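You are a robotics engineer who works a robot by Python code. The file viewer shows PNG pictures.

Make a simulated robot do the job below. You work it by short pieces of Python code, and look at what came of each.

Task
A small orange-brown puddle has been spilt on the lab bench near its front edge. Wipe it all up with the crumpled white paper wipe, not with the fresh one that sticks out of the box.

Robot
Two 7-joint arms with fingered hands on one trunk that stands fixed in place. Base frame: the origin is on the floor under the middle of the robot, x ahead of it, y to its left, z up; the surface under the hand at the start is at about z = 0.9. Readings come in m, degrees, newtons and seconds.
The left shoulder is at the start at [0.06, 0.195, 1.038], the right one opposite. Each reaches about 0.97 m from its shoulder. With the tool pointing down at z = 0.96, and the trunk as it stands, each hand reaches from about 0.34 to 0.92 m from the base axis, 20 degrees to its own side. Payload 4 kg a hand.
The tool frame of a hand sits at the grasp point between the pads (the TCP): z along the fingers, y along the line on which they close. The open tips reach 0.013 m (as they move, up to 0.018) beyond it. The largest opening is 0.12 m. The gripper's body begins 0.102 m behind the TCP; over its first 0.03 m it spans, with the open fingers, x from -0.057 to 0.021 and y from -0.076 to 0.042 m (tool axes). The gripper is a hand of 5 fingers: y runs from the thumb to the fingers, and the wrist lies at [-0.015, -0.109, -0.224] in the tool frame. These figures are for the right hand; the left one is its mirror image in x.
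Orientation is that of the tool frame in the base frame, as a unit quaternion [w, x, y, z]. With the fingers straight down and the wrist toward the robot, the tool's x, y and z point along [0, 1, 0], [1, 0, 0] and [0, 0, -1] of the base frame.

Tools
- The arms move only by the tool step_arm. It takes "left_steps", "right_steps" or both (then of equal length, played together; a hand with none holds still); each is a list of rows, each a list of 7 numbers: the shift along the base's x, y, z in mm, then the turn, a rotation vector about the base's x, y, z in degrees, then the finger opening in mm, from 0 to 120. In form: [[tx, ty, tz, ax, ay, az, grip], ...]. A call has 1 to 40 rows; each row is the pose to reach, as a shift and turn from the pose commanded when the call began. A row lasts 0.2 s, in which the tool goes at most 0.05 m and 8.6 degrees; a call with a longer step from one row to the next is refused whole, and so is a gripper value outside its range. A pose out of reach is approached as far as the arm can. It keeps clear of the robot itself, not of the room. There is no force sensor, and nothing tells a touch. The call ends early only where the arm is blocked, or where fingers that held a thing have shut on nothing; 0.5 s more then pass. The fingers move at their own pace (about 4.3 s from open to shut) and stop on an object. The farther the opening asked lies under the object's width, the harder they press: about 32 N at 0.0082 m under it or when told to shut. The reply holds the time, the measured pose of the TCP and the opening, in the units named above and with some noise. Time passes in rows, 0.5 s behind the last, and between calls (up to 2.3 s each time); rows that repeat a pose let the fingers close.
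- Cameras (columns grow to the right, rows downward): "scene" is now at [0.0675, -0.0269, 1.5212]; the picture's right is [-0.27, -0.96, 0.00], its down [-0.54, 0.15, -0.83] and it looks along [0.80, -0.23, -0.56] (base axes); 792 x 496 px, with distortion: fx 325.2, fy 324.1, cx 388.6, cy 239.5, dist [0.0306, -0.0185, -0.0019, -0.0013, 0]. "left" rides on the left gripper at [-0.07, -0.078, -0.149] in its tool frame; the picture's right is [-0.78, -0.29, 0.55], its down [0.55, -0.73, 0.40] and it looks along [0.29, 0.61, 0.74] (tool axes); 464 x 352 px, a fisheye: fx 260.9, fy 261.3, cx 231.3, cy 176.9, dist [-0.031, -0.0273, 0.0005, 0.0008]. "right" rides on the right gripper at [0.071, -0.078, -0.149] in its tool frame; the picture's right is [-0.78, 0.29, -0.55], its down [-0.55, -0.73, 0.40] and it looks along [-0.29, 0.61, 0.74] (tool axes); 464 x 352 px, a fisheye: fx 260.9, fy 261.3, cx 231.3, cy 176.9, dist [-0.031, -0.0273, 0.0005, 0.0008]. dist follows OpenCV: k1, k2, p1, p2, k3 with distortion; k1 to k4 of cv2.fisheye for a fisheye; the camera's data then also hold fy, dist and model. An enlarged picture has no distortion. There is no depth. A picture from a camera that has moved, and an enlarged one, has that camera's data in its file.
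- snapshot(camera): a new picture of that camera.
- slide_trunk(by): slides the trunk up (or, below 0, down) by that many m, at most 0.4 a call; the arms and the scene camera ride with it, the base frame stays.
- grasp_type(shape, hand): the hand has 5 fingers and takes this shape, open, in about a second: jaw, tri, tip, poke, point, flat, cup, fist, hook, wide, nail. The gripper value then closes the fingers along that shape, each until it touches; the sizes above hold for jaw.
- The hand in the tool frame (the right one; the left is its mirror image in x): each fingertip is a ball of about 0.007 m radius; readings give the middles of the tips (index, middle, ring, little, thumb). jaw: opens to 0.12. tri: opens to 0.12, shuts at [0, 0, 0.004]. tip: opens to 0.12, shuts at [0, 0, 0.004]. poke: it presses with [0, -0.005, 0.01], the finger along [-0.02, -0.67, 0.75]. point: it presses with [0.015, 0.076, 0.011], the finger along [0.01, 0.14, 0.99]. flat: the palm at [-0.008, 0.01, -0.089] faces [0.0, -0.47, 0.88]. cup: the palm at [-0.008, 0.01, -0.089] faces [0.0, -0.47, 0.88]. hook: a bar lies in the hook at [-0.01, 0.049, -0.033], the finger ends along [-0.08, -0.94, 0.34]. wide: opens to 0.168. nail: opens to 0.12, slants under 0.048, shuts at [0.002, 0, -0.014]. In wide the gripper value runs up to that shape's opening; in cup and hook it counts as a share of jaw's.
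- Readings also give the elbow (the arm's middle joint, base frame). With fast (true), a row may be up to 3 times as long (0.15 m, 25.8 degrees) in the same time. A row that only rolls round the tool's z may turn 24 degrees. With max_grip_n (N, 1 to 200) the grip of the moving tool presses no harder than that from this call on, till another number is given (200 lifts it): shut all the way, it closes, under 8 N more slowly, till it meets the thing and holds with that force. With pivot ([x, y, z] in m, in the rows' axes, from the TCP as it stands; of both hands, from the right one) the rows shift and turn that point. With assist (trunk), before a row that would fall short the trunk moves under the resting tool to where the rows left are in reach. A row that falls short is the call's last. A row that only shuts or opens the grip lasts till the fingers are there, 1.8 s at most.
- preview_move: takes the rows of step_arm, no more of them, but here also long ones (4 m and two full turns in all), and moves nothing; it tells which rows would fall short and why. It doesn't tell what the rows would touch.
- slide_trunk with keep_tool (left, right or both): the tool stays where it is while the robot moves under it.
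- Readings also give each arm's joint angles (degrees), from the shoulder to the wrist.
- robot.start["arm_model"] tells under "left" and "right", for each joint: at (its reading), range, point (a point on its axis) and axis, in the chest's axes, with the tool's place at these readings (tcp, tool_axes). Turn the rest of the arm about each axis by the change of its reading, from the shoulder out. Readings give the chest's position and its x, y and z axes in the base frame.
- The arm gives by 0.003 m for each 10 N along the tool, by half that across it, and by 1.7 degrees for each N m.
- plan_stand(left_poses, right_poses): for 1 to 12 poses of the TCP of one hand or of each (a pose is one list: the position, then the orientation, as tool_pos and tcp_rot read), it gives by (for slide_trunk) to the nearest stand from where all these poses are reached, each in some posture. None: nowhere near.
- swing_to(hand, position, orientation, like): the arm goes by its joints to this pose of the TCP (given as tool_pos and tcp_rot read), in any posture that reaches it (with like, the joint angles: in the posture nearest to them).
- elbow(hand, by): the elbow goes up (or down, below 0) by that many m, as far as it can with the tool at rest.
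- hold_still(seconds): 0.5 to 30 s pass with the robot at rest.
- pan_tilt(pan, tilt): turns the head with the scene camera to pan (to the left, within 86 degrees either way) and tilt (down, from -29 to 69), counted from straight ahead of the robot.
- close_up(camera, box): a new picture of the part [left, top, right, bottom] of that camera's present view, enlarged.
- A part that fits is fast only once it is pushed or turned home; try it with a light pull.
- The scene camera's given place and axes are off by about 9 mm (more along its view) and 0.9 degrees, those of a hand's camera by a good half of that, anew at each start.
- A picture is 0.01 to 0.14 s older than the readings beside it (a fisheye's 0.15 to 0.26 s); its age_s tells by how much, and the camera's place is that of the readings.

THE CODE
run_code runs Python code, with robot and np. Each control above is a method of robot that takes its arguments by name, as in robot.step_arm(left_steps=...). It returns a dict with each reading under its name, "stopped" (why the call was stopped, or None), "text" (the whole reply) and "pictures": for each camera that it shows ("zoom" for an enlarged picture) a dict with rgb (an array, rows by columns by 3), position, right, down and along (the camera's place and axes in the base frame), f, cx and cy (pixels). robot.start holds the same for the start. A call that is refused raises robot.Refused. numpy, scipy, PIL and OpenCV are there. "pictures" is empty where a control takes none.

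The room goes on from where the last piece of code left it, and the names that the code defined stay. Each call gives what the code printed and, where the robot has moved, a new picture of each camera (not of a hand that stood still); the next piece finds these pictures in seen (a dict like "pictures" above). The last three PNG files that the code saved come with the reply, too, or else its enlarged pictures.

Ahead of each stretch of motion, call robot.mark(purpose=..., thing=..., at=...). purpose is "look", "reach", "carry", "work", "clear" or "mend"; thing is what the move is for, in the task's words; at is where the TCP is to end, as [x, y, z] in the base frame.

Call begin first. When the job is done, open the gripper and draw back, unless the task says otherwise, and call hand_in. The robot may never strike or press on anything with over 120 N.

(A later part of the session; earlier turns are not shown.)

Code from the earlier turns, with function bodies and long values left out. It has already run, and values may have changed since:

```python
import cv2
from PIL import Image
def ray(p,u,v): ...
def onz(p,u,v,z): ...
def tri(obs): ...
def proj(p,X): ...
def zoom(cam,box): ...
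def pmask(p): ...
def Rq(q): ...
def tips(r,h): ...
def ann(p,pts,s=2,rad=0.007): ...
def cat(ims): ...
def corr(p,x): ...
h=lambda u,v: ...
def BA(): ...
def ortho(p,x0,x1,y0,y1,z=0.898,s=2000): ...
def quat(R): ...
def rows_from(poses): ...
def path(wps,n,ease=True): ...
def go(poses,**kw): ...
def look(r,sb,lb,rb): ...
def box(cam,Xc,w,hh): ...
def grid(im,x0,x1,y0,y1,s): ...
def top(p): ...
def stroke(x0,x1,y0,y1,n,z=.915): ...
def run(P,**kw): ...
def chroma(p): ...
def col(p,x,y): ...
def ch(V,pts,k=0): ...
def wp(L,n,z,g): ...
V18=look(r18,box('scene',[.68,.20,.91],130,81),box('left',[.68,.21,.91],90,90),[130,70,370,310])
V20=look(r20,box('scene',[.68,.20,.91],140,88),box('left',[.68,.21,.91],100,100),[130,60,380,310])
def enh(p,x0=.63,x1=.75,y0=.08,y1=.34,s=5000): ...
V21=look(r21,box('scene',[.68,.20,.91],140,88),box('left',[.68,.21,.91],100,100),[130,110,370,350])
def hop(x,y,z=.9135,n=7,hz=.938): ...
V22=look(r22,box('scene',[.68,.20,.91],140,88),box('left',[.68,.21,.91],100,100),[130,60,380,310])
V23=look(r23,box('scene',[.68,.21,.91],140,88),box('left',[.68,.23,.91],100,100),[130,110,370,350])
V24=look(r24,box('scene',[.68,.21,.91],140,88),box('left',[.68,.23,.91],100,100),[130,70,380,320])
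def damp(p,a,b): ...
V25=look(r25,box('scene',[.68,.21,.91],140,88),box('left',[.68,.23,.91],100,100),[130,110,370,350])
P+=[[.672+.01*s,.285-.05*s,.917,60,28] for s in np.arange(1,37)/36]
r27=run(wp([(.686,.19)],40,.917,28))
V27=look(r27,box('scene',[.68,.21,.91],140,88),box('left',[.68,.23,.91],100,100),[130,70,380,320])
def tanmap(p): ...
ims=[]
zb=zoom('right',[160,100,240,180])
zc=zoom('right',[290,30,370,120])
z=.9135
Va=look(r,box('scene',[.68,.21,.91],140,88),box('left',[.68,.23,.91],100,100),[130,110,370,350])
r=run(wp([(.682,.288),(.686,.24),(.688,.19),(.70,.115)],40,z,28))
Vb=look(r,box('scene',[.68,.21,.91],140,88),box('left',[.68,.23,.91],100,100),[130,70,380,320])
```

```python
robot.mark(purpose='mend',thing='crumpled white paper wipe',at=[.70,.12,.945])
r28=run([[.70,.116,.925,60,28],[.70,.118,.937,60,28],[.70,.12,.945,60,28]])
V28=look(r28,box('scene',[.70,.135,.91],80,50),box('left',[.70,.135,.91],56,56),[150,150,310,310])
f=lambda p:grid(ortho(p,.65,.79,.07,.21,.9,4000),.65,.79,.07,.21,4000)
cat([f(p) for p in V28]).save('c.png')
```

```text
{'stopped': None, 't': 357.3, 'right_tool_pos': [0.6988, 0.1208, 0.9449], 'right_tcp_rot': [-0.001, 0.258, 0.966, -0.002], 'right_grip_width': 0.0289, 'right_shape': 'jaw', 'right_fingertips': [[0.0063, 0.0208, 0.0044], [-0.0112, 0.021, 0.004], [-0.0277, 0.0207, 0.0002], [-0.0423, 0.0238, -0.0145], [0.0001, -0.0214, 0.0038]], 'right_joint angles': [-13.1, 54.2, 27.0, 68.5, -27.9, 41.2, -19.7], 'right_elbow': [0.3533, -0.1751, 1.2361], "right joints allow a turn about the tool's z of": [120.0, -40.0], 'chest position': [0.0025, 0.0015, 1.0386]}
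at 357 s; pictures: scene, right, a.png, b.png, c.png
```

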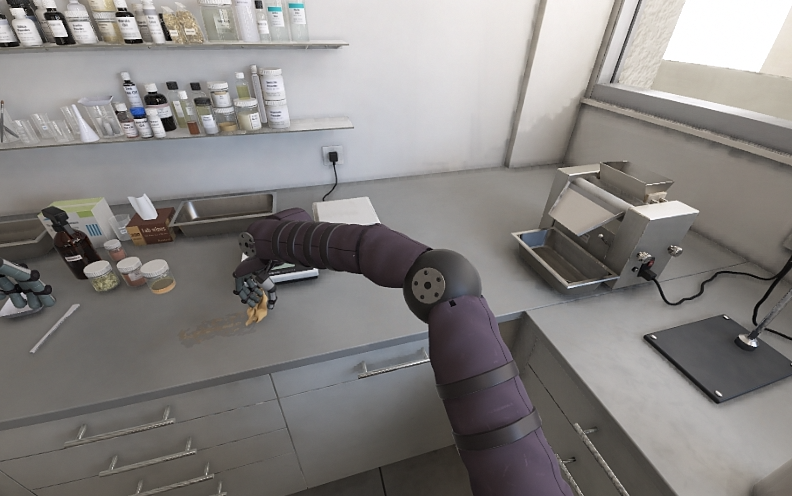

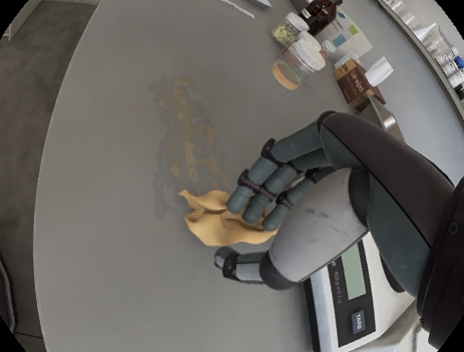

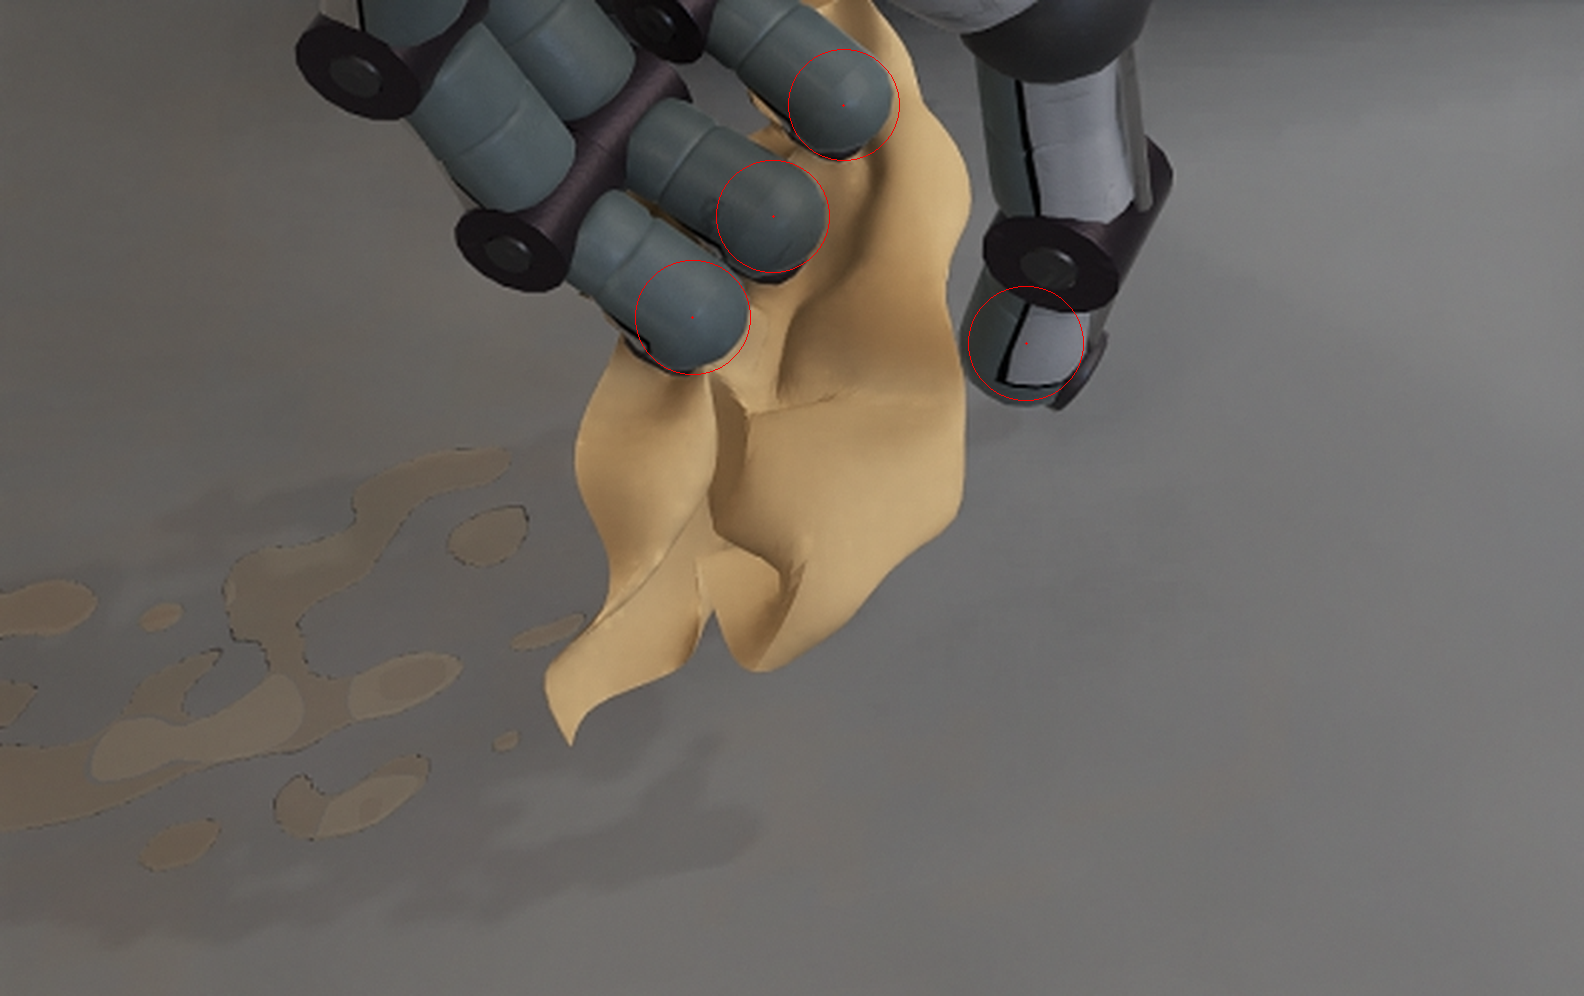

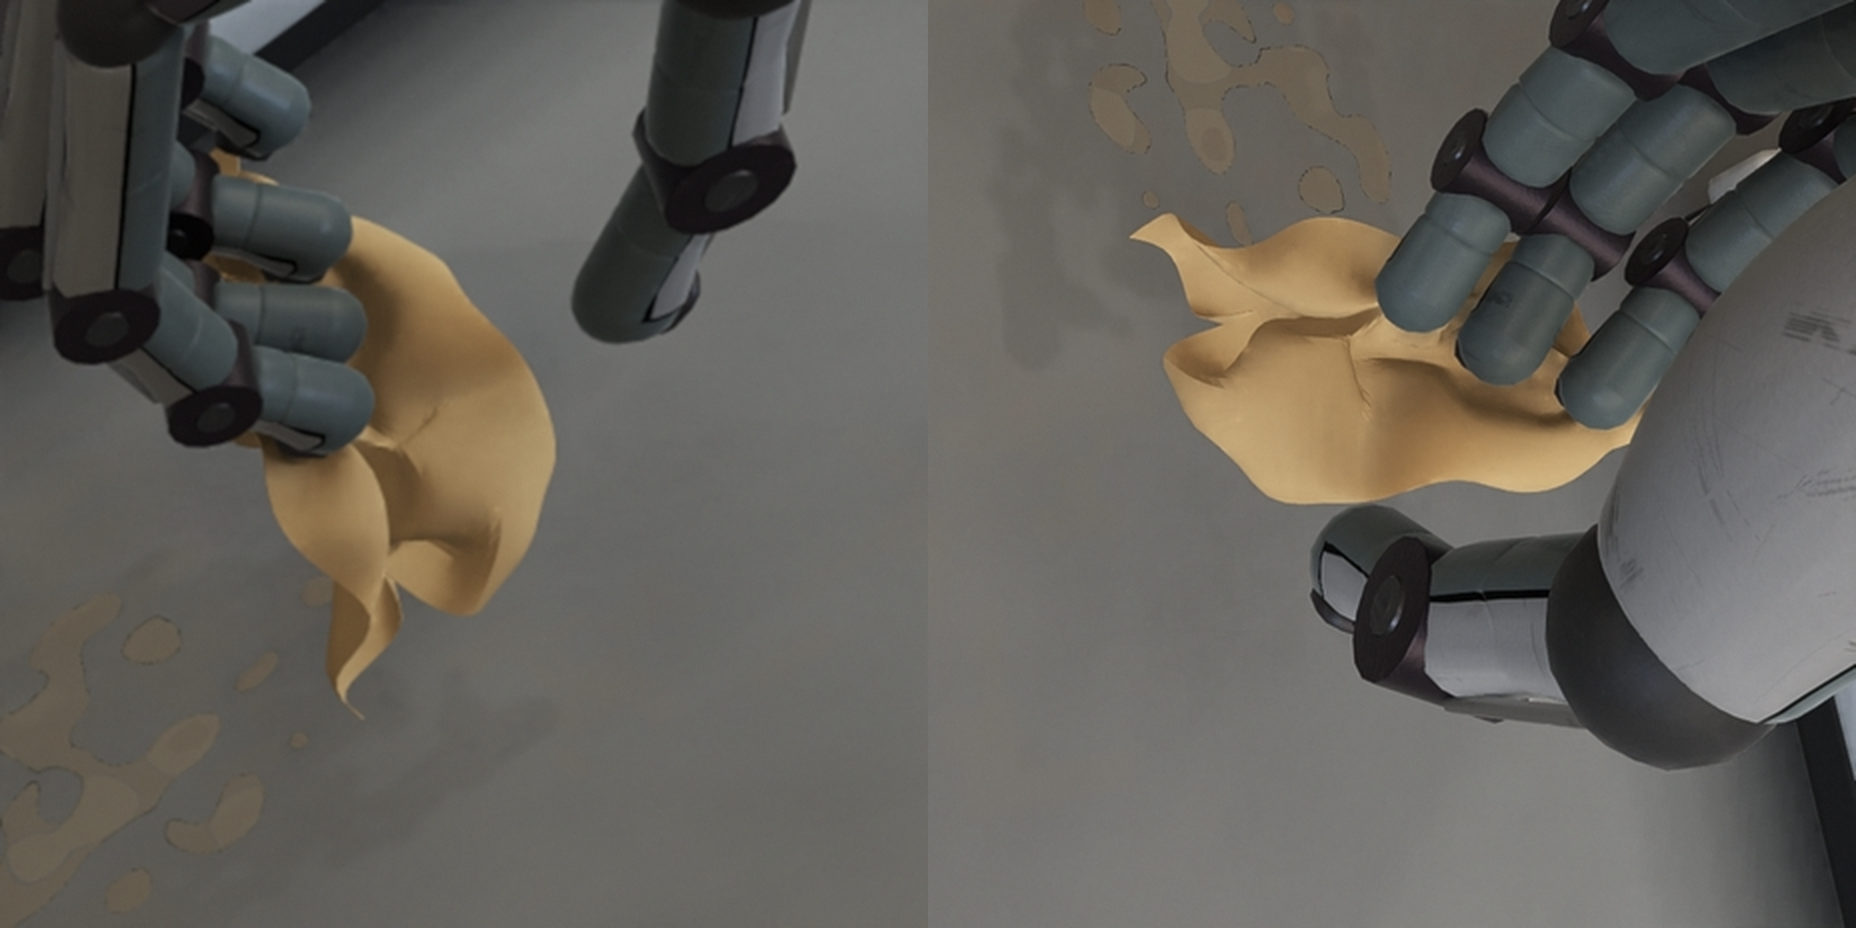

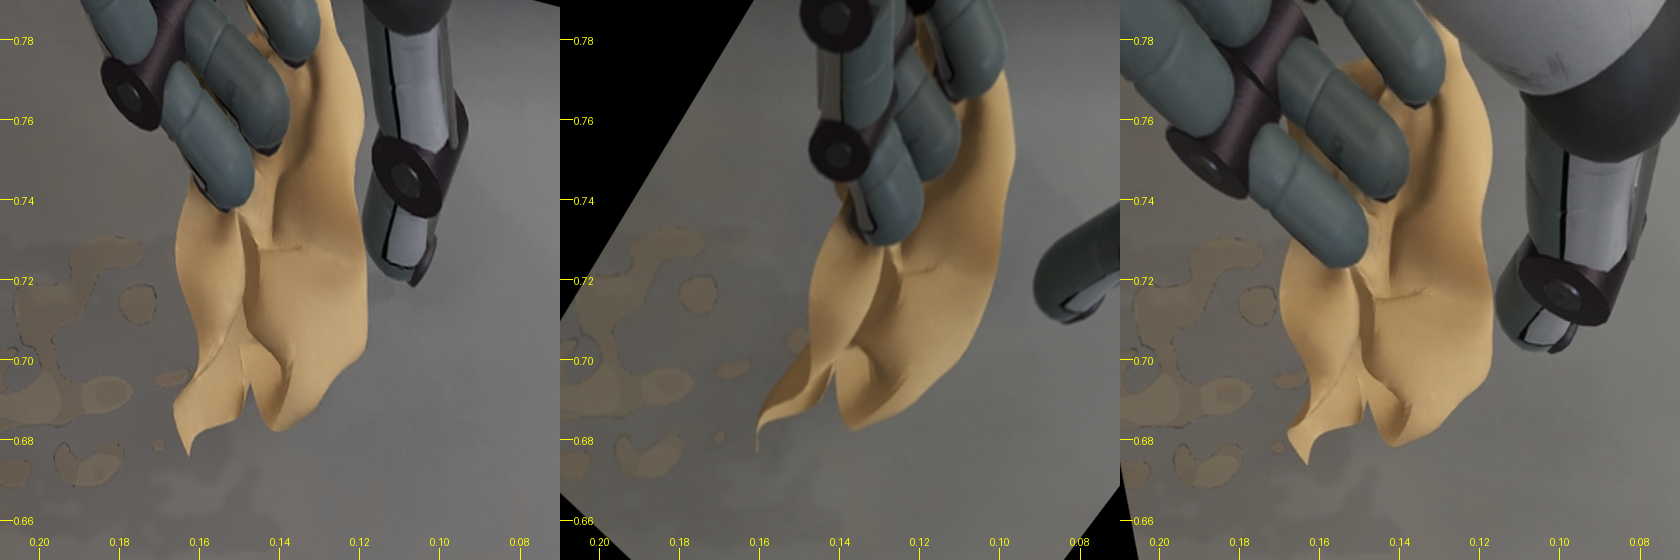

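```python
robot.mark(purpose='work',thing='orange-brown puddle',at=[.70,.115,.9155])
z=.9155
P=[[.697,.125,.935,60,28],[.694,.133,.924,60,28],[.691,.14,z,60,28]]+[[.691-.011*s,.14+.05*s,z,60,28] for s in np.arange(1,38)/37]
r=run(P)
r=run(wp([(.678,.24)],40,z,28))
r=run(wp([(.672,.27),(.676,.295)],40,z,28))
Va=look(r,box('scene',[.68,.21,.91],140,88),box('left',[.68,.23,.91],100,100),[130,110,370,350])
r=run(wp([(.685,.28),(.693,.24)],40,z,28))
r=run(wp([(.698,.18)],40,z,28))
r=run(wp([(.70,.115)],40,z,28))
Vb=look(r,box('scene',[.68,.21,.91],140,88),box('left',[.68,.21,.91],100,100),[130,50,380,300])
Image.fromarray(np.vstack([enh(Va[0]),enh(Vb[0])])).save('c.png')
for V in (Va,Vb):
    try: print(tanmap(V[0])[1:])
    except Exception as e: print(e)
```

```text
{'stopped': None, 't': 365.6, 'right_tool_pos': [0.6777, 0.1888, 0.9167], 'right_tcp_rot': [0.0, 0.258, 0.966, -0.002], 'right_grip_width': 0.0289, 'right_shape': 'jaw', 'right_fingertips': [[0.0063, 0.0208, 0.0044], [-0.0112, 0.021, 0.004], [-0.0277, 0.0207, 0.0002], [-0.0423, 0.0238, -0.0145], [0.0001, -0.0214, 0.0038]], 'right_joint angles': [-20.2, 58.7, 23.2, 67.9, -29.7, 36.7, -13.2], 'right_elbow': [0.3538, -0.1294, 1.2267], "right joints allow a turn about the tool's z of": [110.0, -40.0], 'chest position': [0.0025, 0.0017, 1.0386]}
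{'stopped': None, 't': 373.9, 'right_tool_pos': [0.6757, 0.2406, 0.9163], 'right_tcp_rot': [-0.001, 0.258, 0.966, -0.002], 'right_grip_width': 0.0289, 'right_shape': 'jaw', 'right_fingertips': [[0.0063, 0.0208, 0.0044], [-0.0112, 0.021, 0.004], [-0.0277, 0.0207, 0.0002], [-0.0423, 0.0238, -0.0145], [0.0001, -0.0214, 0.0038]], 'right_joint angles': [-25.4, 64.5, 23.0, 59.2, -31.2, 39.5, -10.4], 'right_elbow': [0.3562, -0.0909, 1.2039], "right joints allow a turn about the tool's z of": [90.0, -30.0], 'chest position': [0.0025, 0.0019, 1.0386]}
{'stopped': None, 't': 382.1, 'right_tool_pos': [0.6754, 0.2937, 0.9159], 'right_tcp_rot': [-0.001, 0.258, 0.966, -0.002], 'right_grip_width': 0.0289, 'right_shape': 'jaw', 'right_fingertips': [[0.0063, 0.0208, 0.0044], [-0.0112, 0.021, 0.004], [-0.0277, 0.0207, 0.0002], [-0.0423, 0.0238, -0.0145], [0.0001, -0.0214, 0.0038]], 'right_joint angles': [-30.7, 72.7, 24.7, 45.3, -33.3, 45.0, -9.3], 'right_elbow': [0.3494, -0.0403, 1.1699], "right joints allow a turn about the tool's z of": [70.0, -10.0], 'chest position': [0.0025, 0.002, 1.0386]}
{'stopped': None, 't': 390.3, 'right_tool_pos': [0.6916, 0.24, 0.9166], 'right_tcp_rot': [0.0, 0.258, 0.966, -0.002], 'right_grip_width': 0.0289, 'right_shape': 'jaw', 'right_fingertips': [[0.0063, 0.0208, 0.0044], [-0.0112, 0.021, 0.004], [-0.0277, 0.0207, 0.0002], [-0.0423, 0.0238, -0.0145], [0.0001, -0.0214, 0.0038]], 'right_joint angles': [-24.4, 67.8, 26.3, 53.1, -33.7, 43.0, -11.7], 'right_elbow': [0.3601, -0.0837, 1.1855], "right joints allow a turn about the tool's z of": [90.0, -20.0], 'chest position': [0.002, 0.0013, 1.0375]}
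{'stopped': None, 't': 398.6, 'right_tool_pos': [0.698, 0.1799, 0.9157], 'right_tcp_rot': [0.0, 0.258, 0.966, -0.002], 'right_grip_width': 0.0289, 'right_shape': 'jaw', 'right_fingertips': [[0.0063, 0.0208, 0.0044], [-0.0112, 0.021, 0.004], [-0.0277, 0.0207, 0.0002], [-0.0423, 0.0238, -0.0145], [0.0001, -0.0214, 0.0038]], 'right_joint angles': [-18.3, 61.1, 25.9, 63.2, -31.3, 39.7, -15.0], 'right_elbow': [0.3622, -0.1325, 1.2106], "right joints allow a turn about the tool's z of": [110.0, -30.0], 'chest position': [0.0019, 0.0012, 1.0375]}
{'stopped': None, 't': 407.0, 'right_tool_pos': [0.6981, 0.1148, 0.9174], 'right_tcp_rot': [0.0, 0.258, 0.966, -0.002], 'right_grip_width': 0.0289, 'right_shape': 'jaw', 'right_fingertips': [[0.0063, 0.0208, 0.0044], [-0.0112, 0.021, 0.004], [-0.0277, 0.0207, 0.0002], [-0.0423, 0.0238, -0.0145], [0.0001, -0.0214, 0.0038]], 'right_joint angles': [-11.6, 55.0, 26.6, 71.3, -28.8, 37.8, -19.7], 'right_elbow': [0.3554, -0.182, 1.2296], "right joints allow a turn about the tool's z of": [120.0, -40.0], 'chest position': [0.0019, 0.0009, 1.0375]}
(np.float64(347.125), array([0.164, 0.18 , 0.198]))
(np.float64(2202.0), array([0.139, 0.158, 0.181]))
at 407 s; pictures: scene, right, a.png, b.png, c.png
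```

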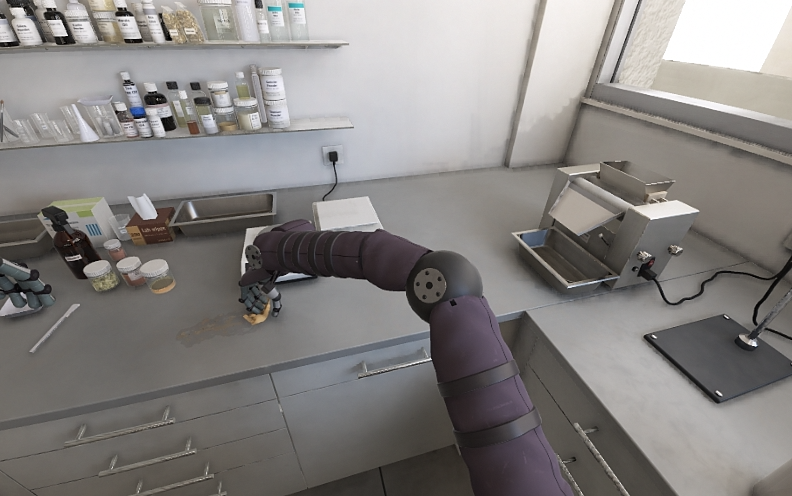

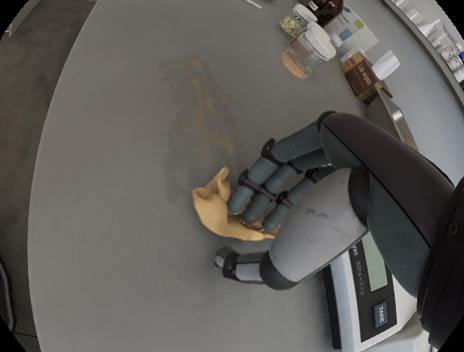

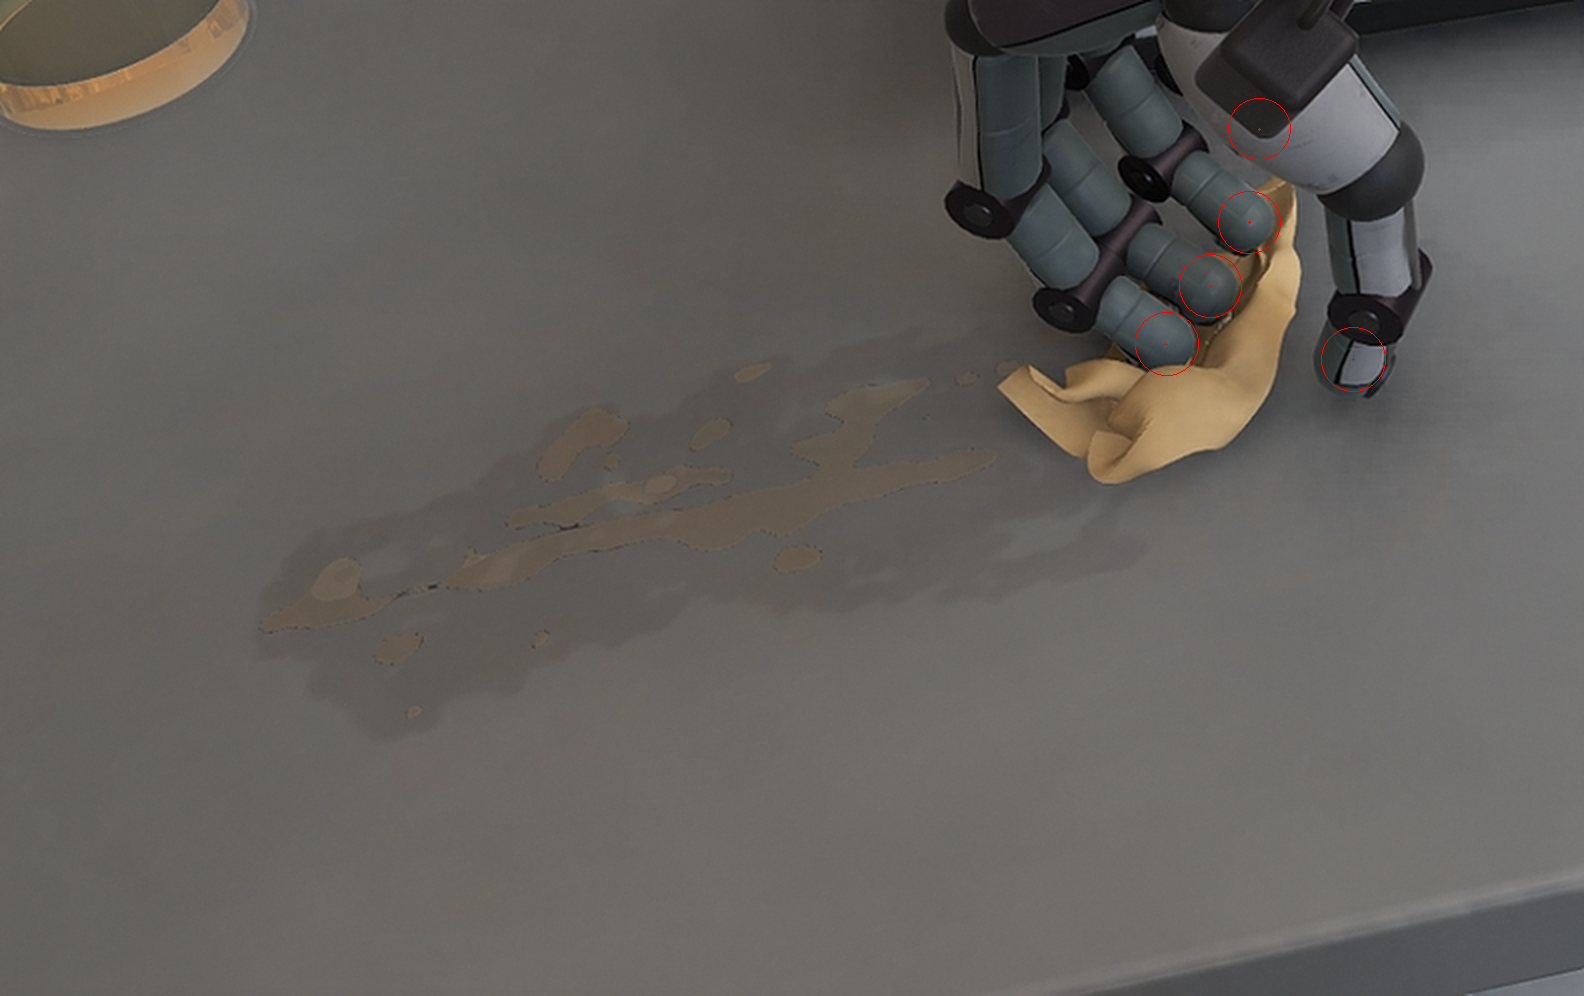

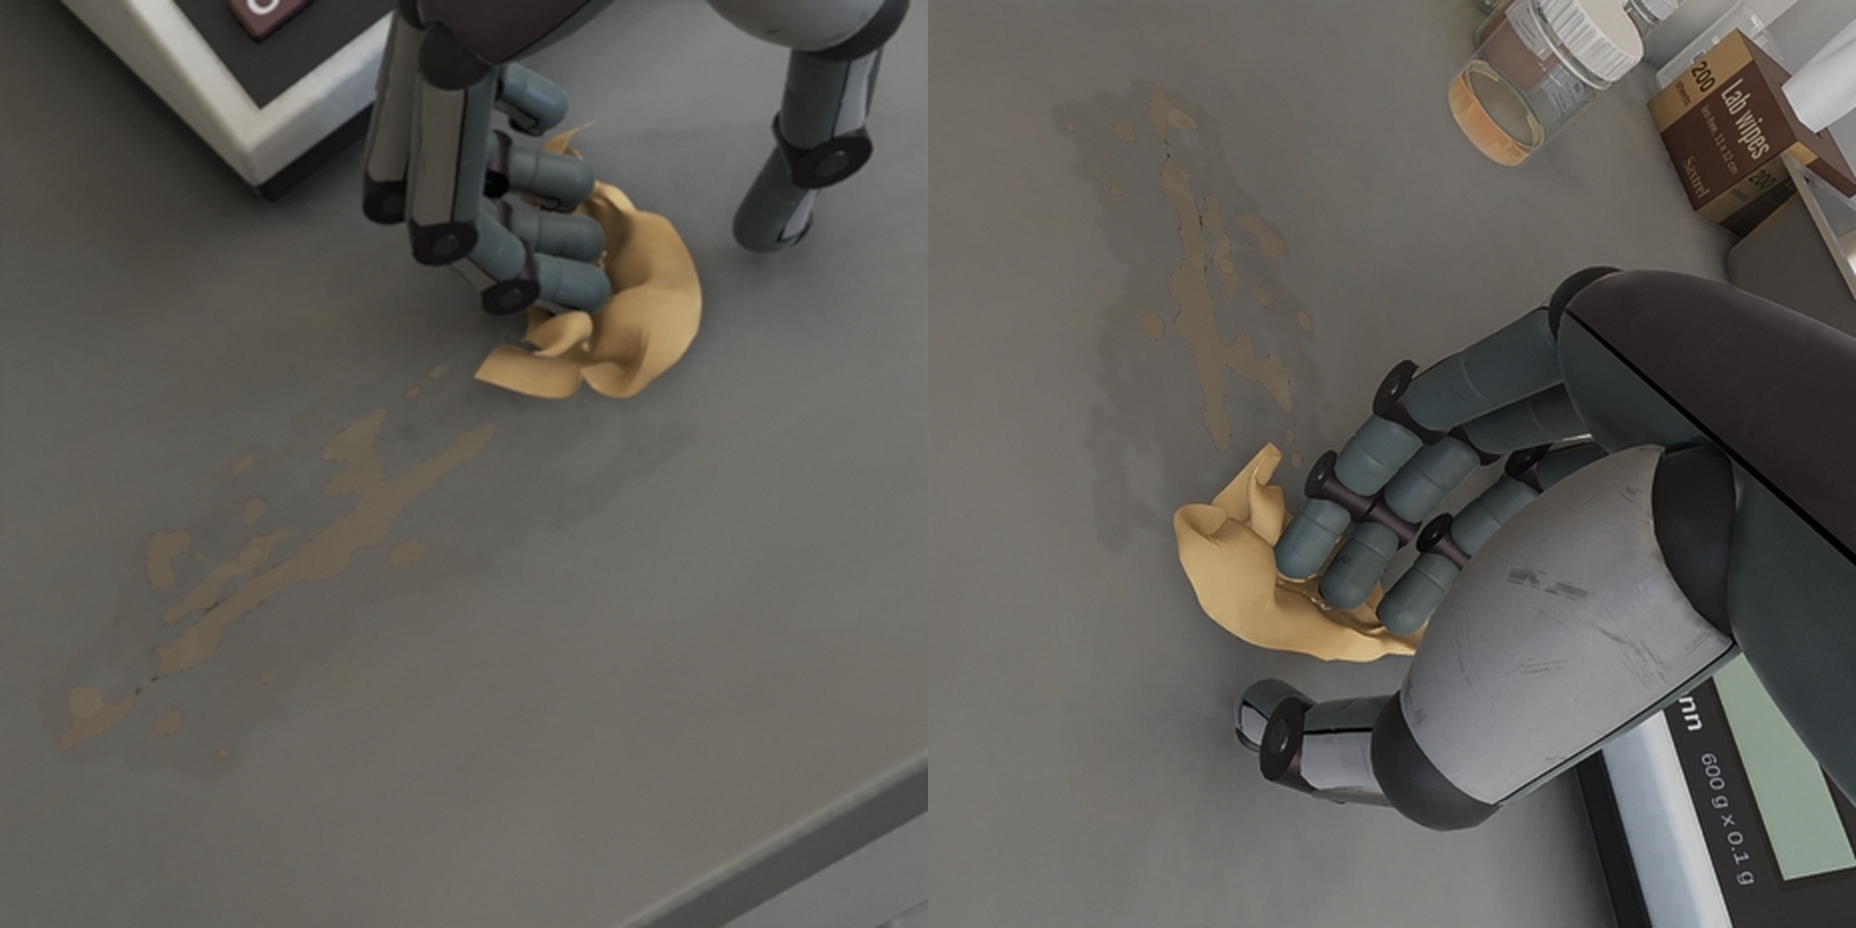

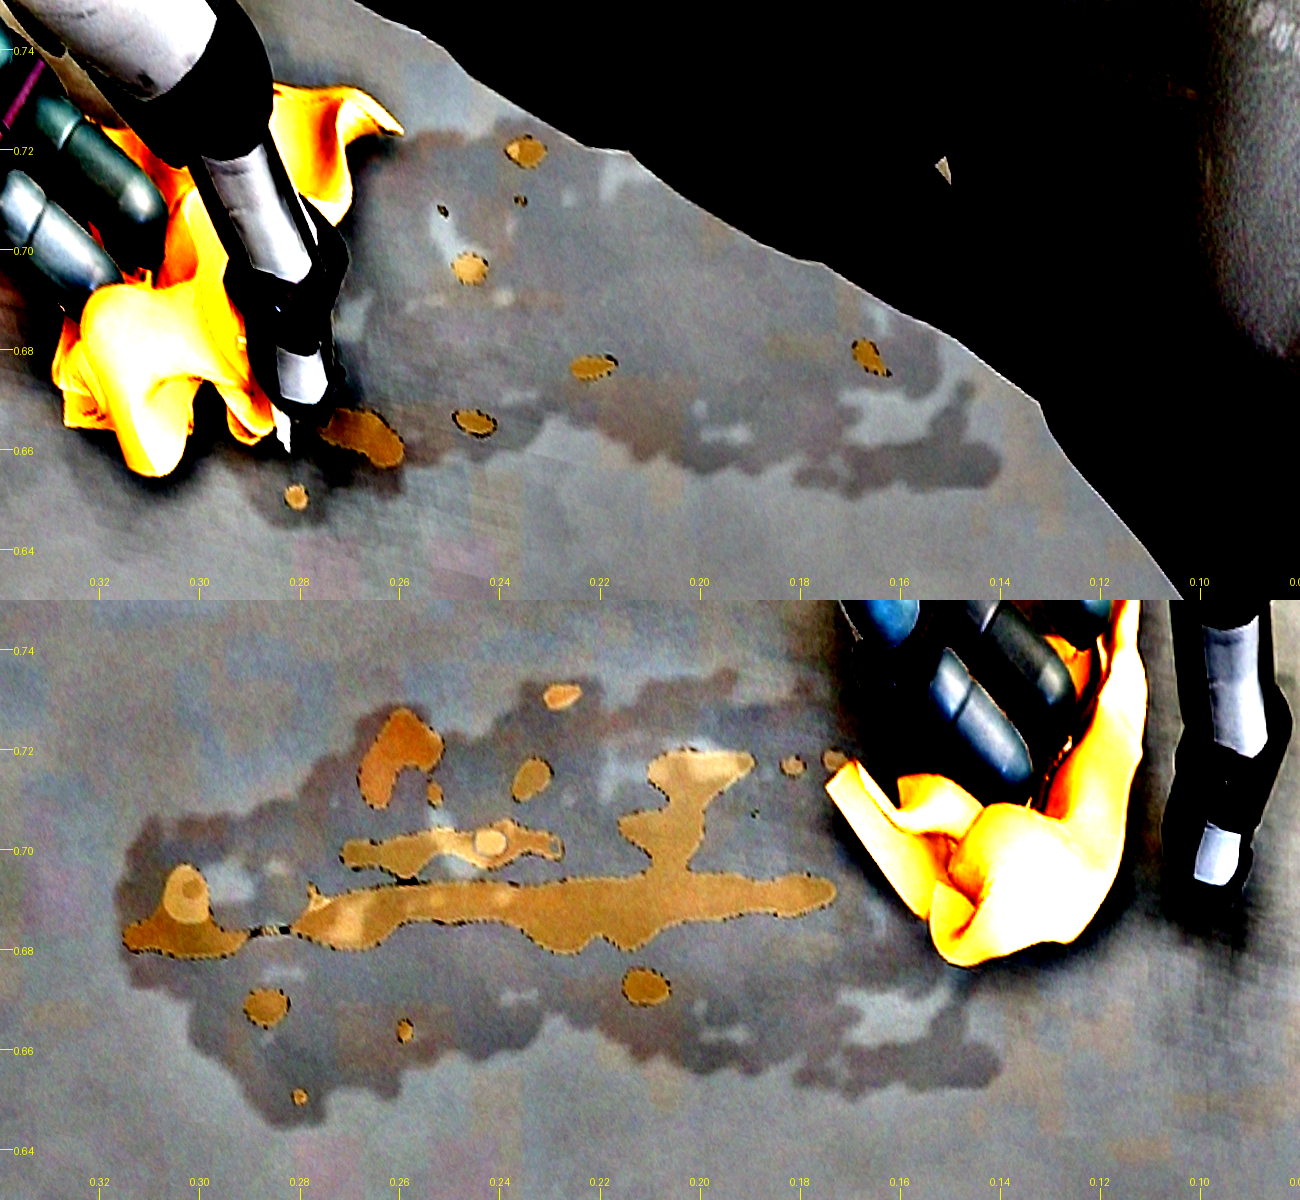

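```python
robot.mark(purpose='work',thing='orange-brown puddle',at=[.672,.30,.9155])
z=.9155
r=run(wp([(.692,.135),(.686,.165)],40,z,28))
r=run(wp([(.683,.21)],40,z,28))
r=run(wp([(.682,.255)],40,z,28))
r=run(wp([(.672,.28),(.672,.30)],40,z,28))
r=run([[.672,.302,.9175,60,13]])
Va=look(r,box('scene',[.68,.23,.91],140,88),box('left',[.68,.25,.91],100,100),[130,110,370,350])
r=robot.hold_still(seconds=25)
Vb=look(r,box('scene',[.68,.23,.91],140,88),box('left',[.68,.27,.91],100,100),[130,110,370,350])
Image.fromarray(np.vstack([enh(Va[0]),enh(Vb[0])])).save('c.png')
```

```text
{'stopped': None, 't': 415.3, 'right_tool_pos': [0.6853, 0.1634, 0.917], 'right_tcp_rot': [-0.001, 0.258, 0.966, -0.002], 'right_grip_width': 0.0289, 'right_shape': 'jaw', 'right_fingertips': [[0.0063, 0.0208, 0.0044], [-0.0112, 0.021, 0.004], [-0.0277, 0.0207, 0.0002], [-0.0423, 0.0238, -0.0145], [0.0001, -0.0214, 0.0038]], 'right_joint angles': [-17.3, 57.3, 24.6, 69.4, -29.9, 37.0, -14.9], 'right_elbow': [0.3555, -0.1493, 1.2287], "right joints allow a turn about the tool's z of": [110.0, -40.0], 'chest position': [0.0019, 0.0011, 1.0375]}
{'stopped': None, 't': 423.7, 'right_tool_pos': [0.6822, 0.2099, 0.9164], 'right_tcp_rot': [0.0, 0.258, 0.966, -0.002], 'right_grip_width': 0.0289, 'right_shape': 'jaw', 'right_fingertips': [[0.0063, 0.0208, 0.0044], [-0.0112, 0.021, 0.004], [-0.0277, 0.0207, 0.0002], [-0.0423, 0.0238, -0.0145], [0.0001, -0.0214, 0.0038]], 'right_joint angles': [-21.9, 61.7, 23.9, 63.2, -31.2, 38.5, -12.1], 'right_elbow': [0.3535, -0.1134, 1.2134], "right joints allow a turn about the tool's z of": [100.0, -30.0], 'chest position': [0.0019, 0.0013, 1.0375]}
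{'stopped': None, 't': 432.1, 'right_tool_pos': [0.6805, 0.2546, 0.9182], 'right_tcp_rot': [-0.001, 0.258, 0.966, -0.002], 'right_grip_width': 0.0289, 'right_shape': 'jaw', 'right_fingertips': [[0.0063, 0.0208, 0.0044], [-0.0112, 0.021, 0.004], [-0.0277, 0.0207, 0.0002], [-0.0423, 0.0238, -0.0145], [0.0001, -0.0214, 0.0038]], 'right_joint angles': [-26.4, 67.4, 24.4, 54.1, -32.6, 42.0, -10.3], 'right_elbow': [0.3551, -0.0747, 1.1914], "right joints allow a turn about the tool's z of": [90.0, -20.0], 'chest position': [0.0019, 0.0015, 1.0375]}
{'stopped': None, 't': 440.5, 'right_tool_pos': [0.6687, 0.2999, 0.9169], 'right_tcp_rot': [0.0, 0.258, 0.966, -0.002], 'right_grip_width': 0.0289, 'right_shape': 'jaw', 'right_fingertips': [[0.0063, 0.0208, 0.0044], [-0.0112, 0.021, 0.004], [-0.0277, 0.0207, 0.0002], [-0.0423, 0.0238, -0.0145], [0.0001, -0.0214, 0.0038]], 'right_joint angles': [-31.2, 72.7, 24.8, 45.9, -34.0, 44.7, -8.2], 'right_elbow': [0.3499, -0.0396, 1.1728], "right joints allow a turn about the tool's z of": [70.0, -10.0], 'chest position': [0.0019, 0.0015, 1.0375]}
{'stopped': None, 't': 441.3, 'right_tool_pos': [0.6702, 0.3009, 0.9183], 'right_tcp_rot': [-0.001, 0.258, 0.966, -0.002], 'right_grip_width': 0.0158, 'right_shape': 'jaw', 'right_fingertips': [[0.0066, 0.0147, 0.0049], [-0.0106, 0.0146, 0.005], [-0.0278, 0.0135, 0.0005], [-0.042, 0.0152, -0.015], [-0.0005, -0.0153, 0.0034]], 'right_joint angles': [-31.4, 73.3, 25.1, 44.6, -34.1, 45.5, -8.4], 'right_elbow': [0.3473, -0.0345, 1.1684], "right joints allow a turn about the tool's z of": [70.0, -10.0], 'chest position': [0.0019, 0.0016, 1.0375]}
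at 467 s; pictures: scene, right, a.png, b.png, c.png
```

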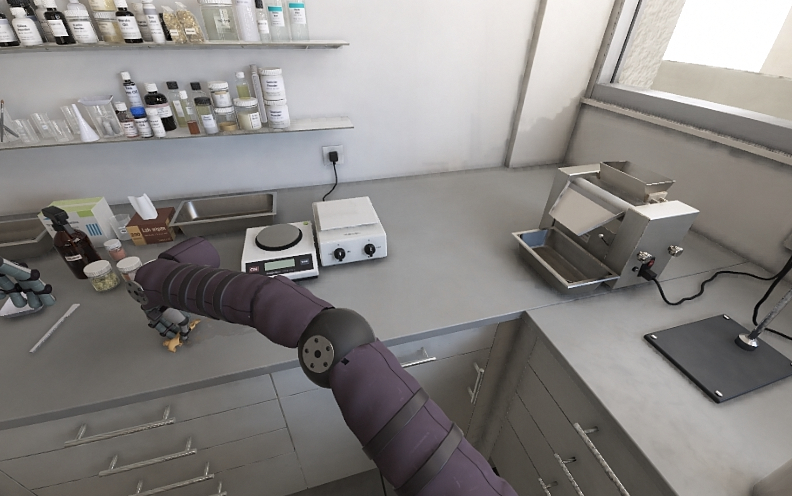

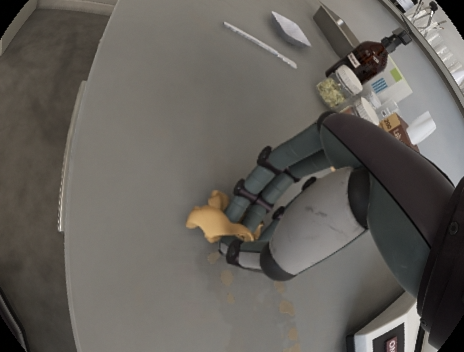

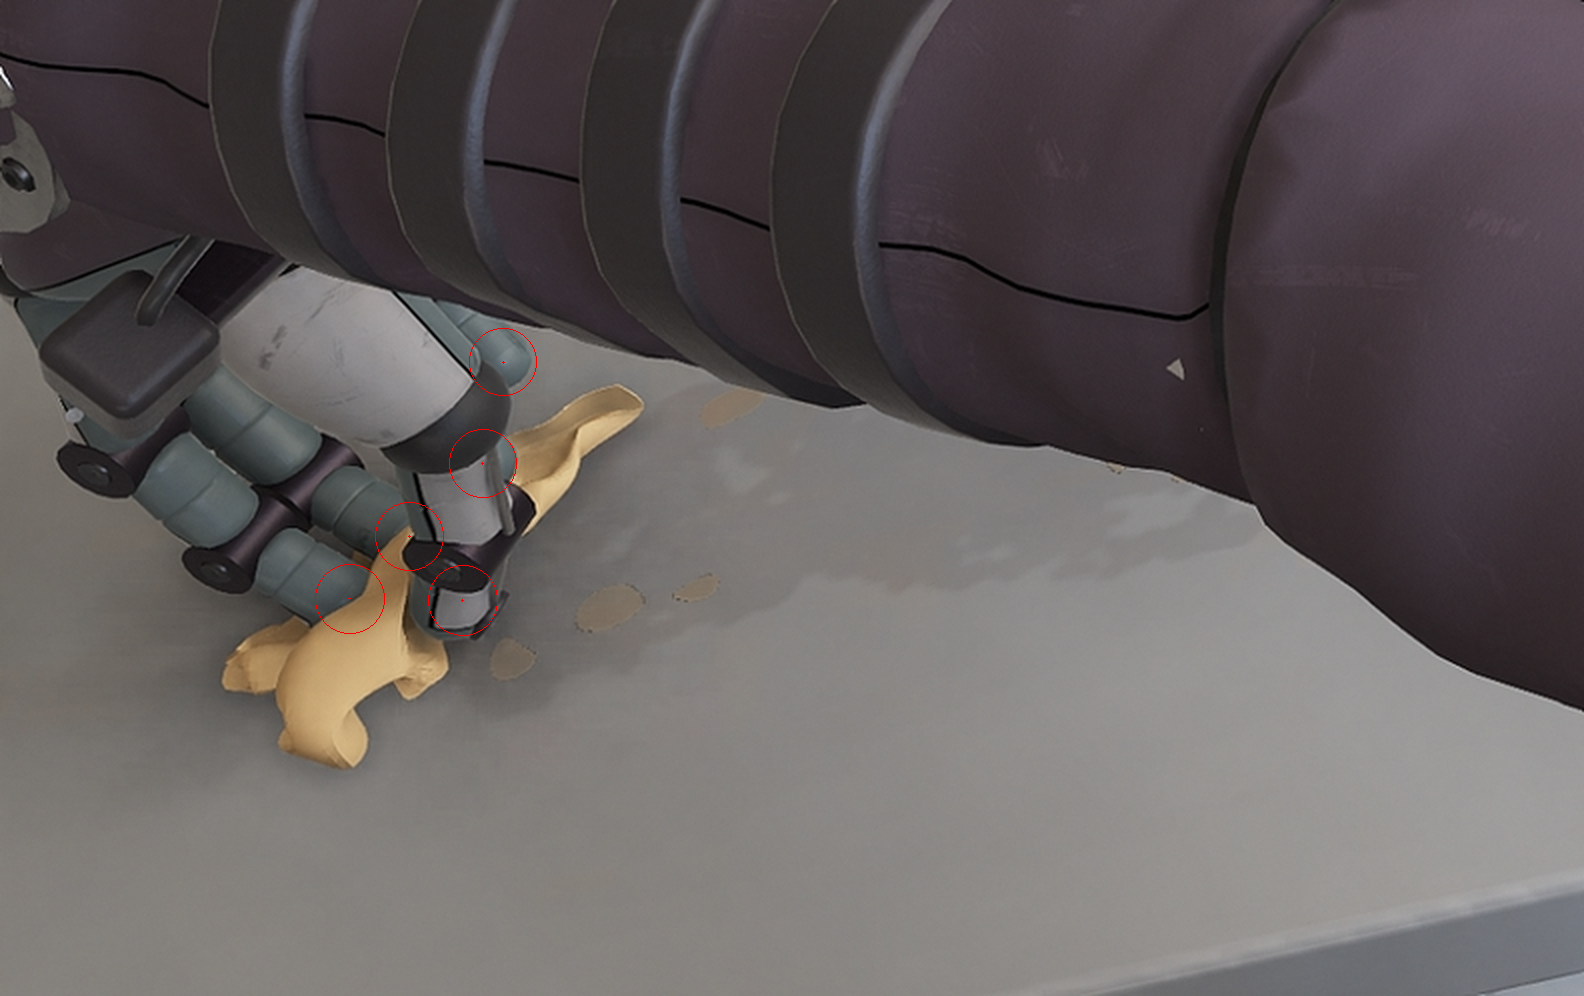

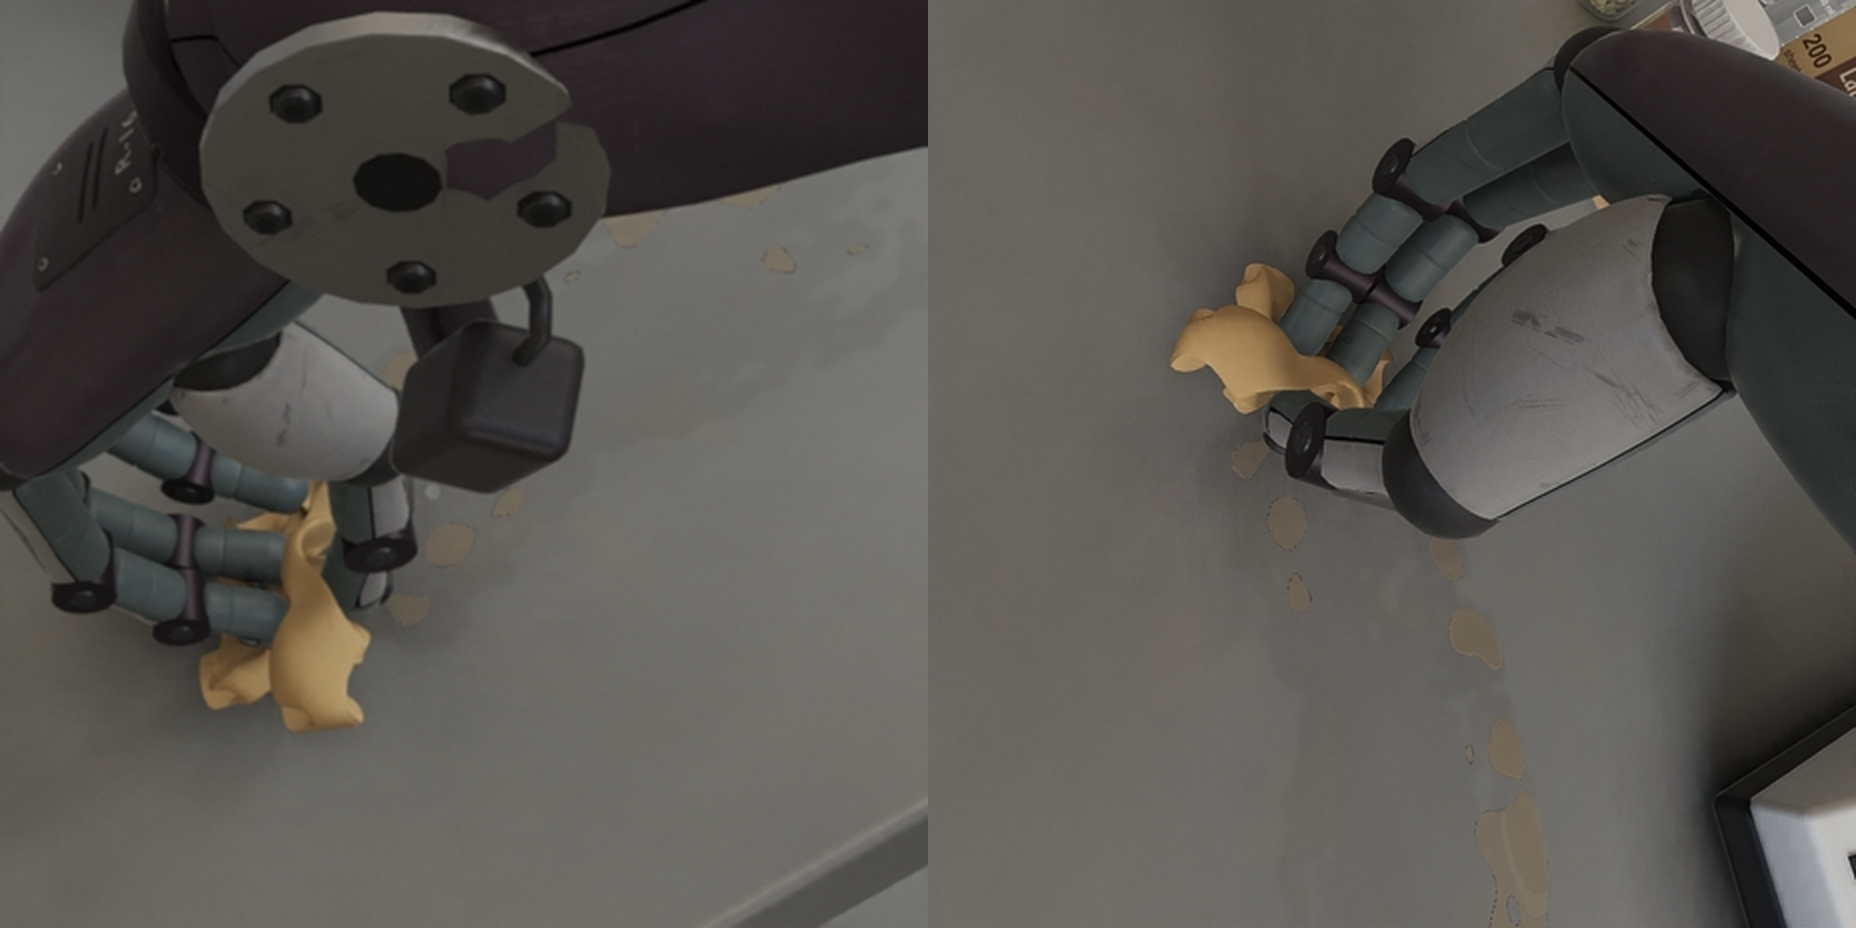

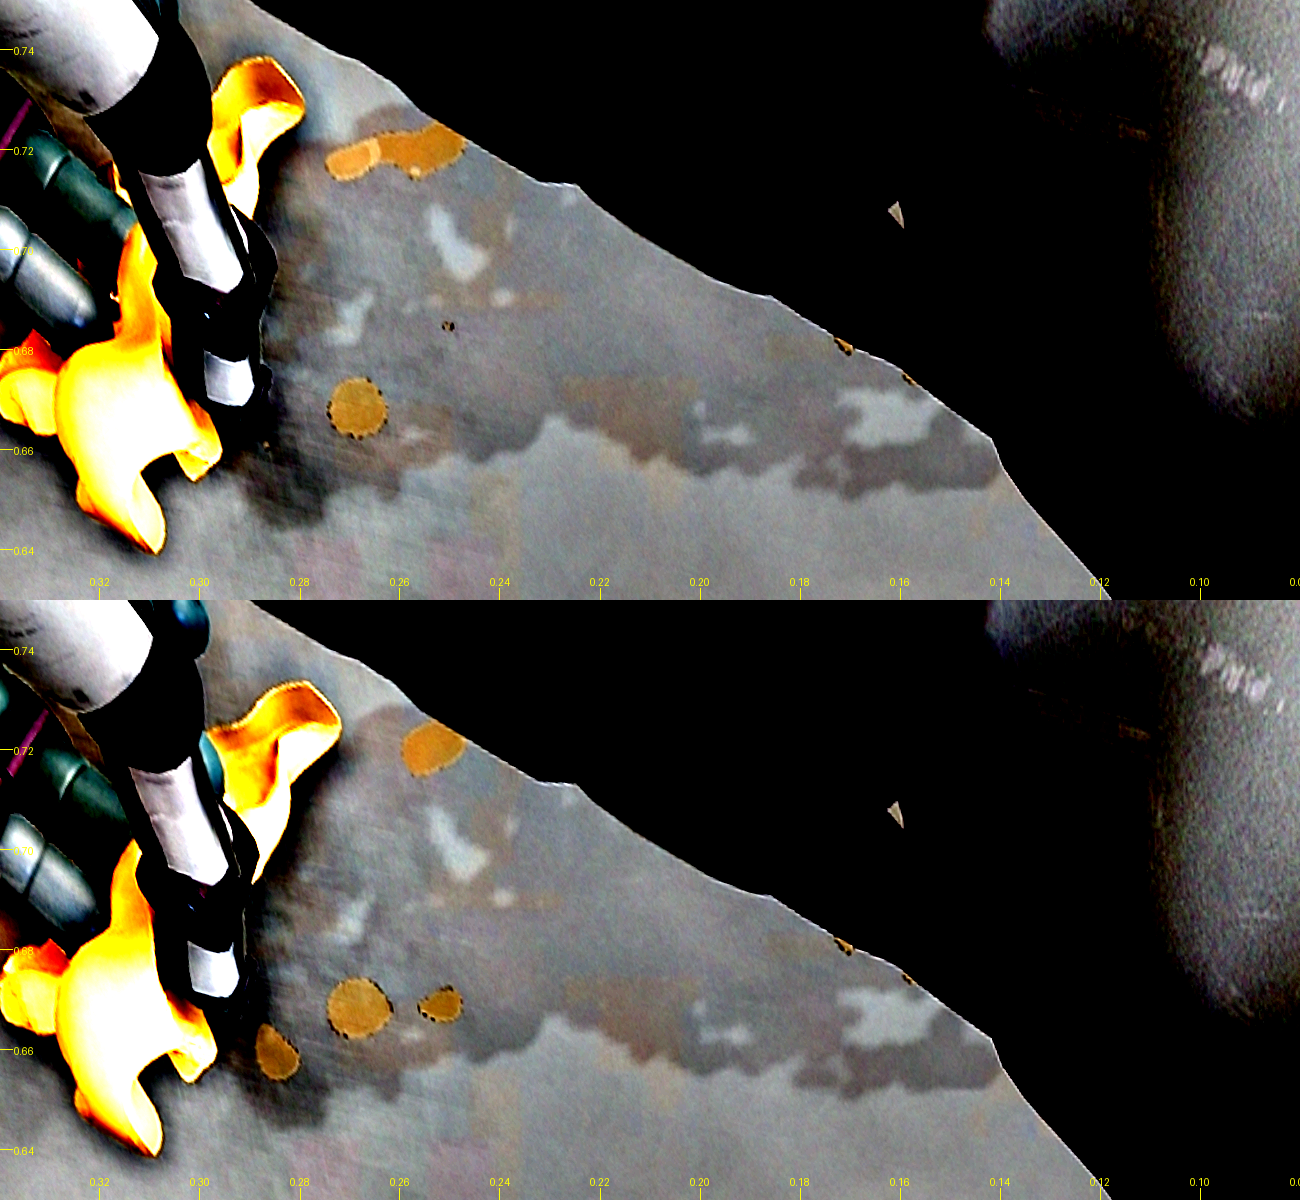

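```python
robot.mark(purpose='carry',thing='crumpled white paper wipe',at=[.705,.085,.96])
P=[[q[0],q[1],q[2],60,13] for q in path([[.672,.302,.935,60,13],[.674,.285,.965,60,13],[.69,.18,.975,60,13],[.705,.085,.96,60,13]],14)]
r30=run(P)
V30=look(r30,box('scene',[.69,.20,.91],140,88),box('left',[.69,.21,.91],100,100),[130,60,330,290])
Image.fromarray(np.vstack([enh(V30[0]),enh(V30[1])])).save('c.png');print(tanmap(V30[0])[1:])
```

```text
{'stopped': None, 't': 470.1, 'right_tool_pos': [0.7039, 0.0821, 0.9604], 'right_tcp_rot': [0.0, 0.259, 0.966, 0.0], 'right_grip_width': 0.0072, 'right_shape': 'jaw', 'right_fingertips': [[0.005, 0.0111, 0.0051], [-0.0106, 0.0104, 0.004], [-0.0279, 0.0062, -0.0002], [-0.042, 0.0075, -0.0153], [0.0, -0.0121, 0.0042]], 'right_joint angles': [-9.1, 51.3, 29.1, 69.6, -26.9, 43.4, -22.7], 'right_elbow': [0.3479, -0.201, 1.2447], "right joints allow a turn about the tool's z of": [130.0, -40.0], 'chest position': [0.002, 0.0008, 1.0378]}
(np.float64(1736.875), array([0.149, 0.179, 0.207]))
at 470 s; pictures: scene, right, a.png, b.png, c.png
```

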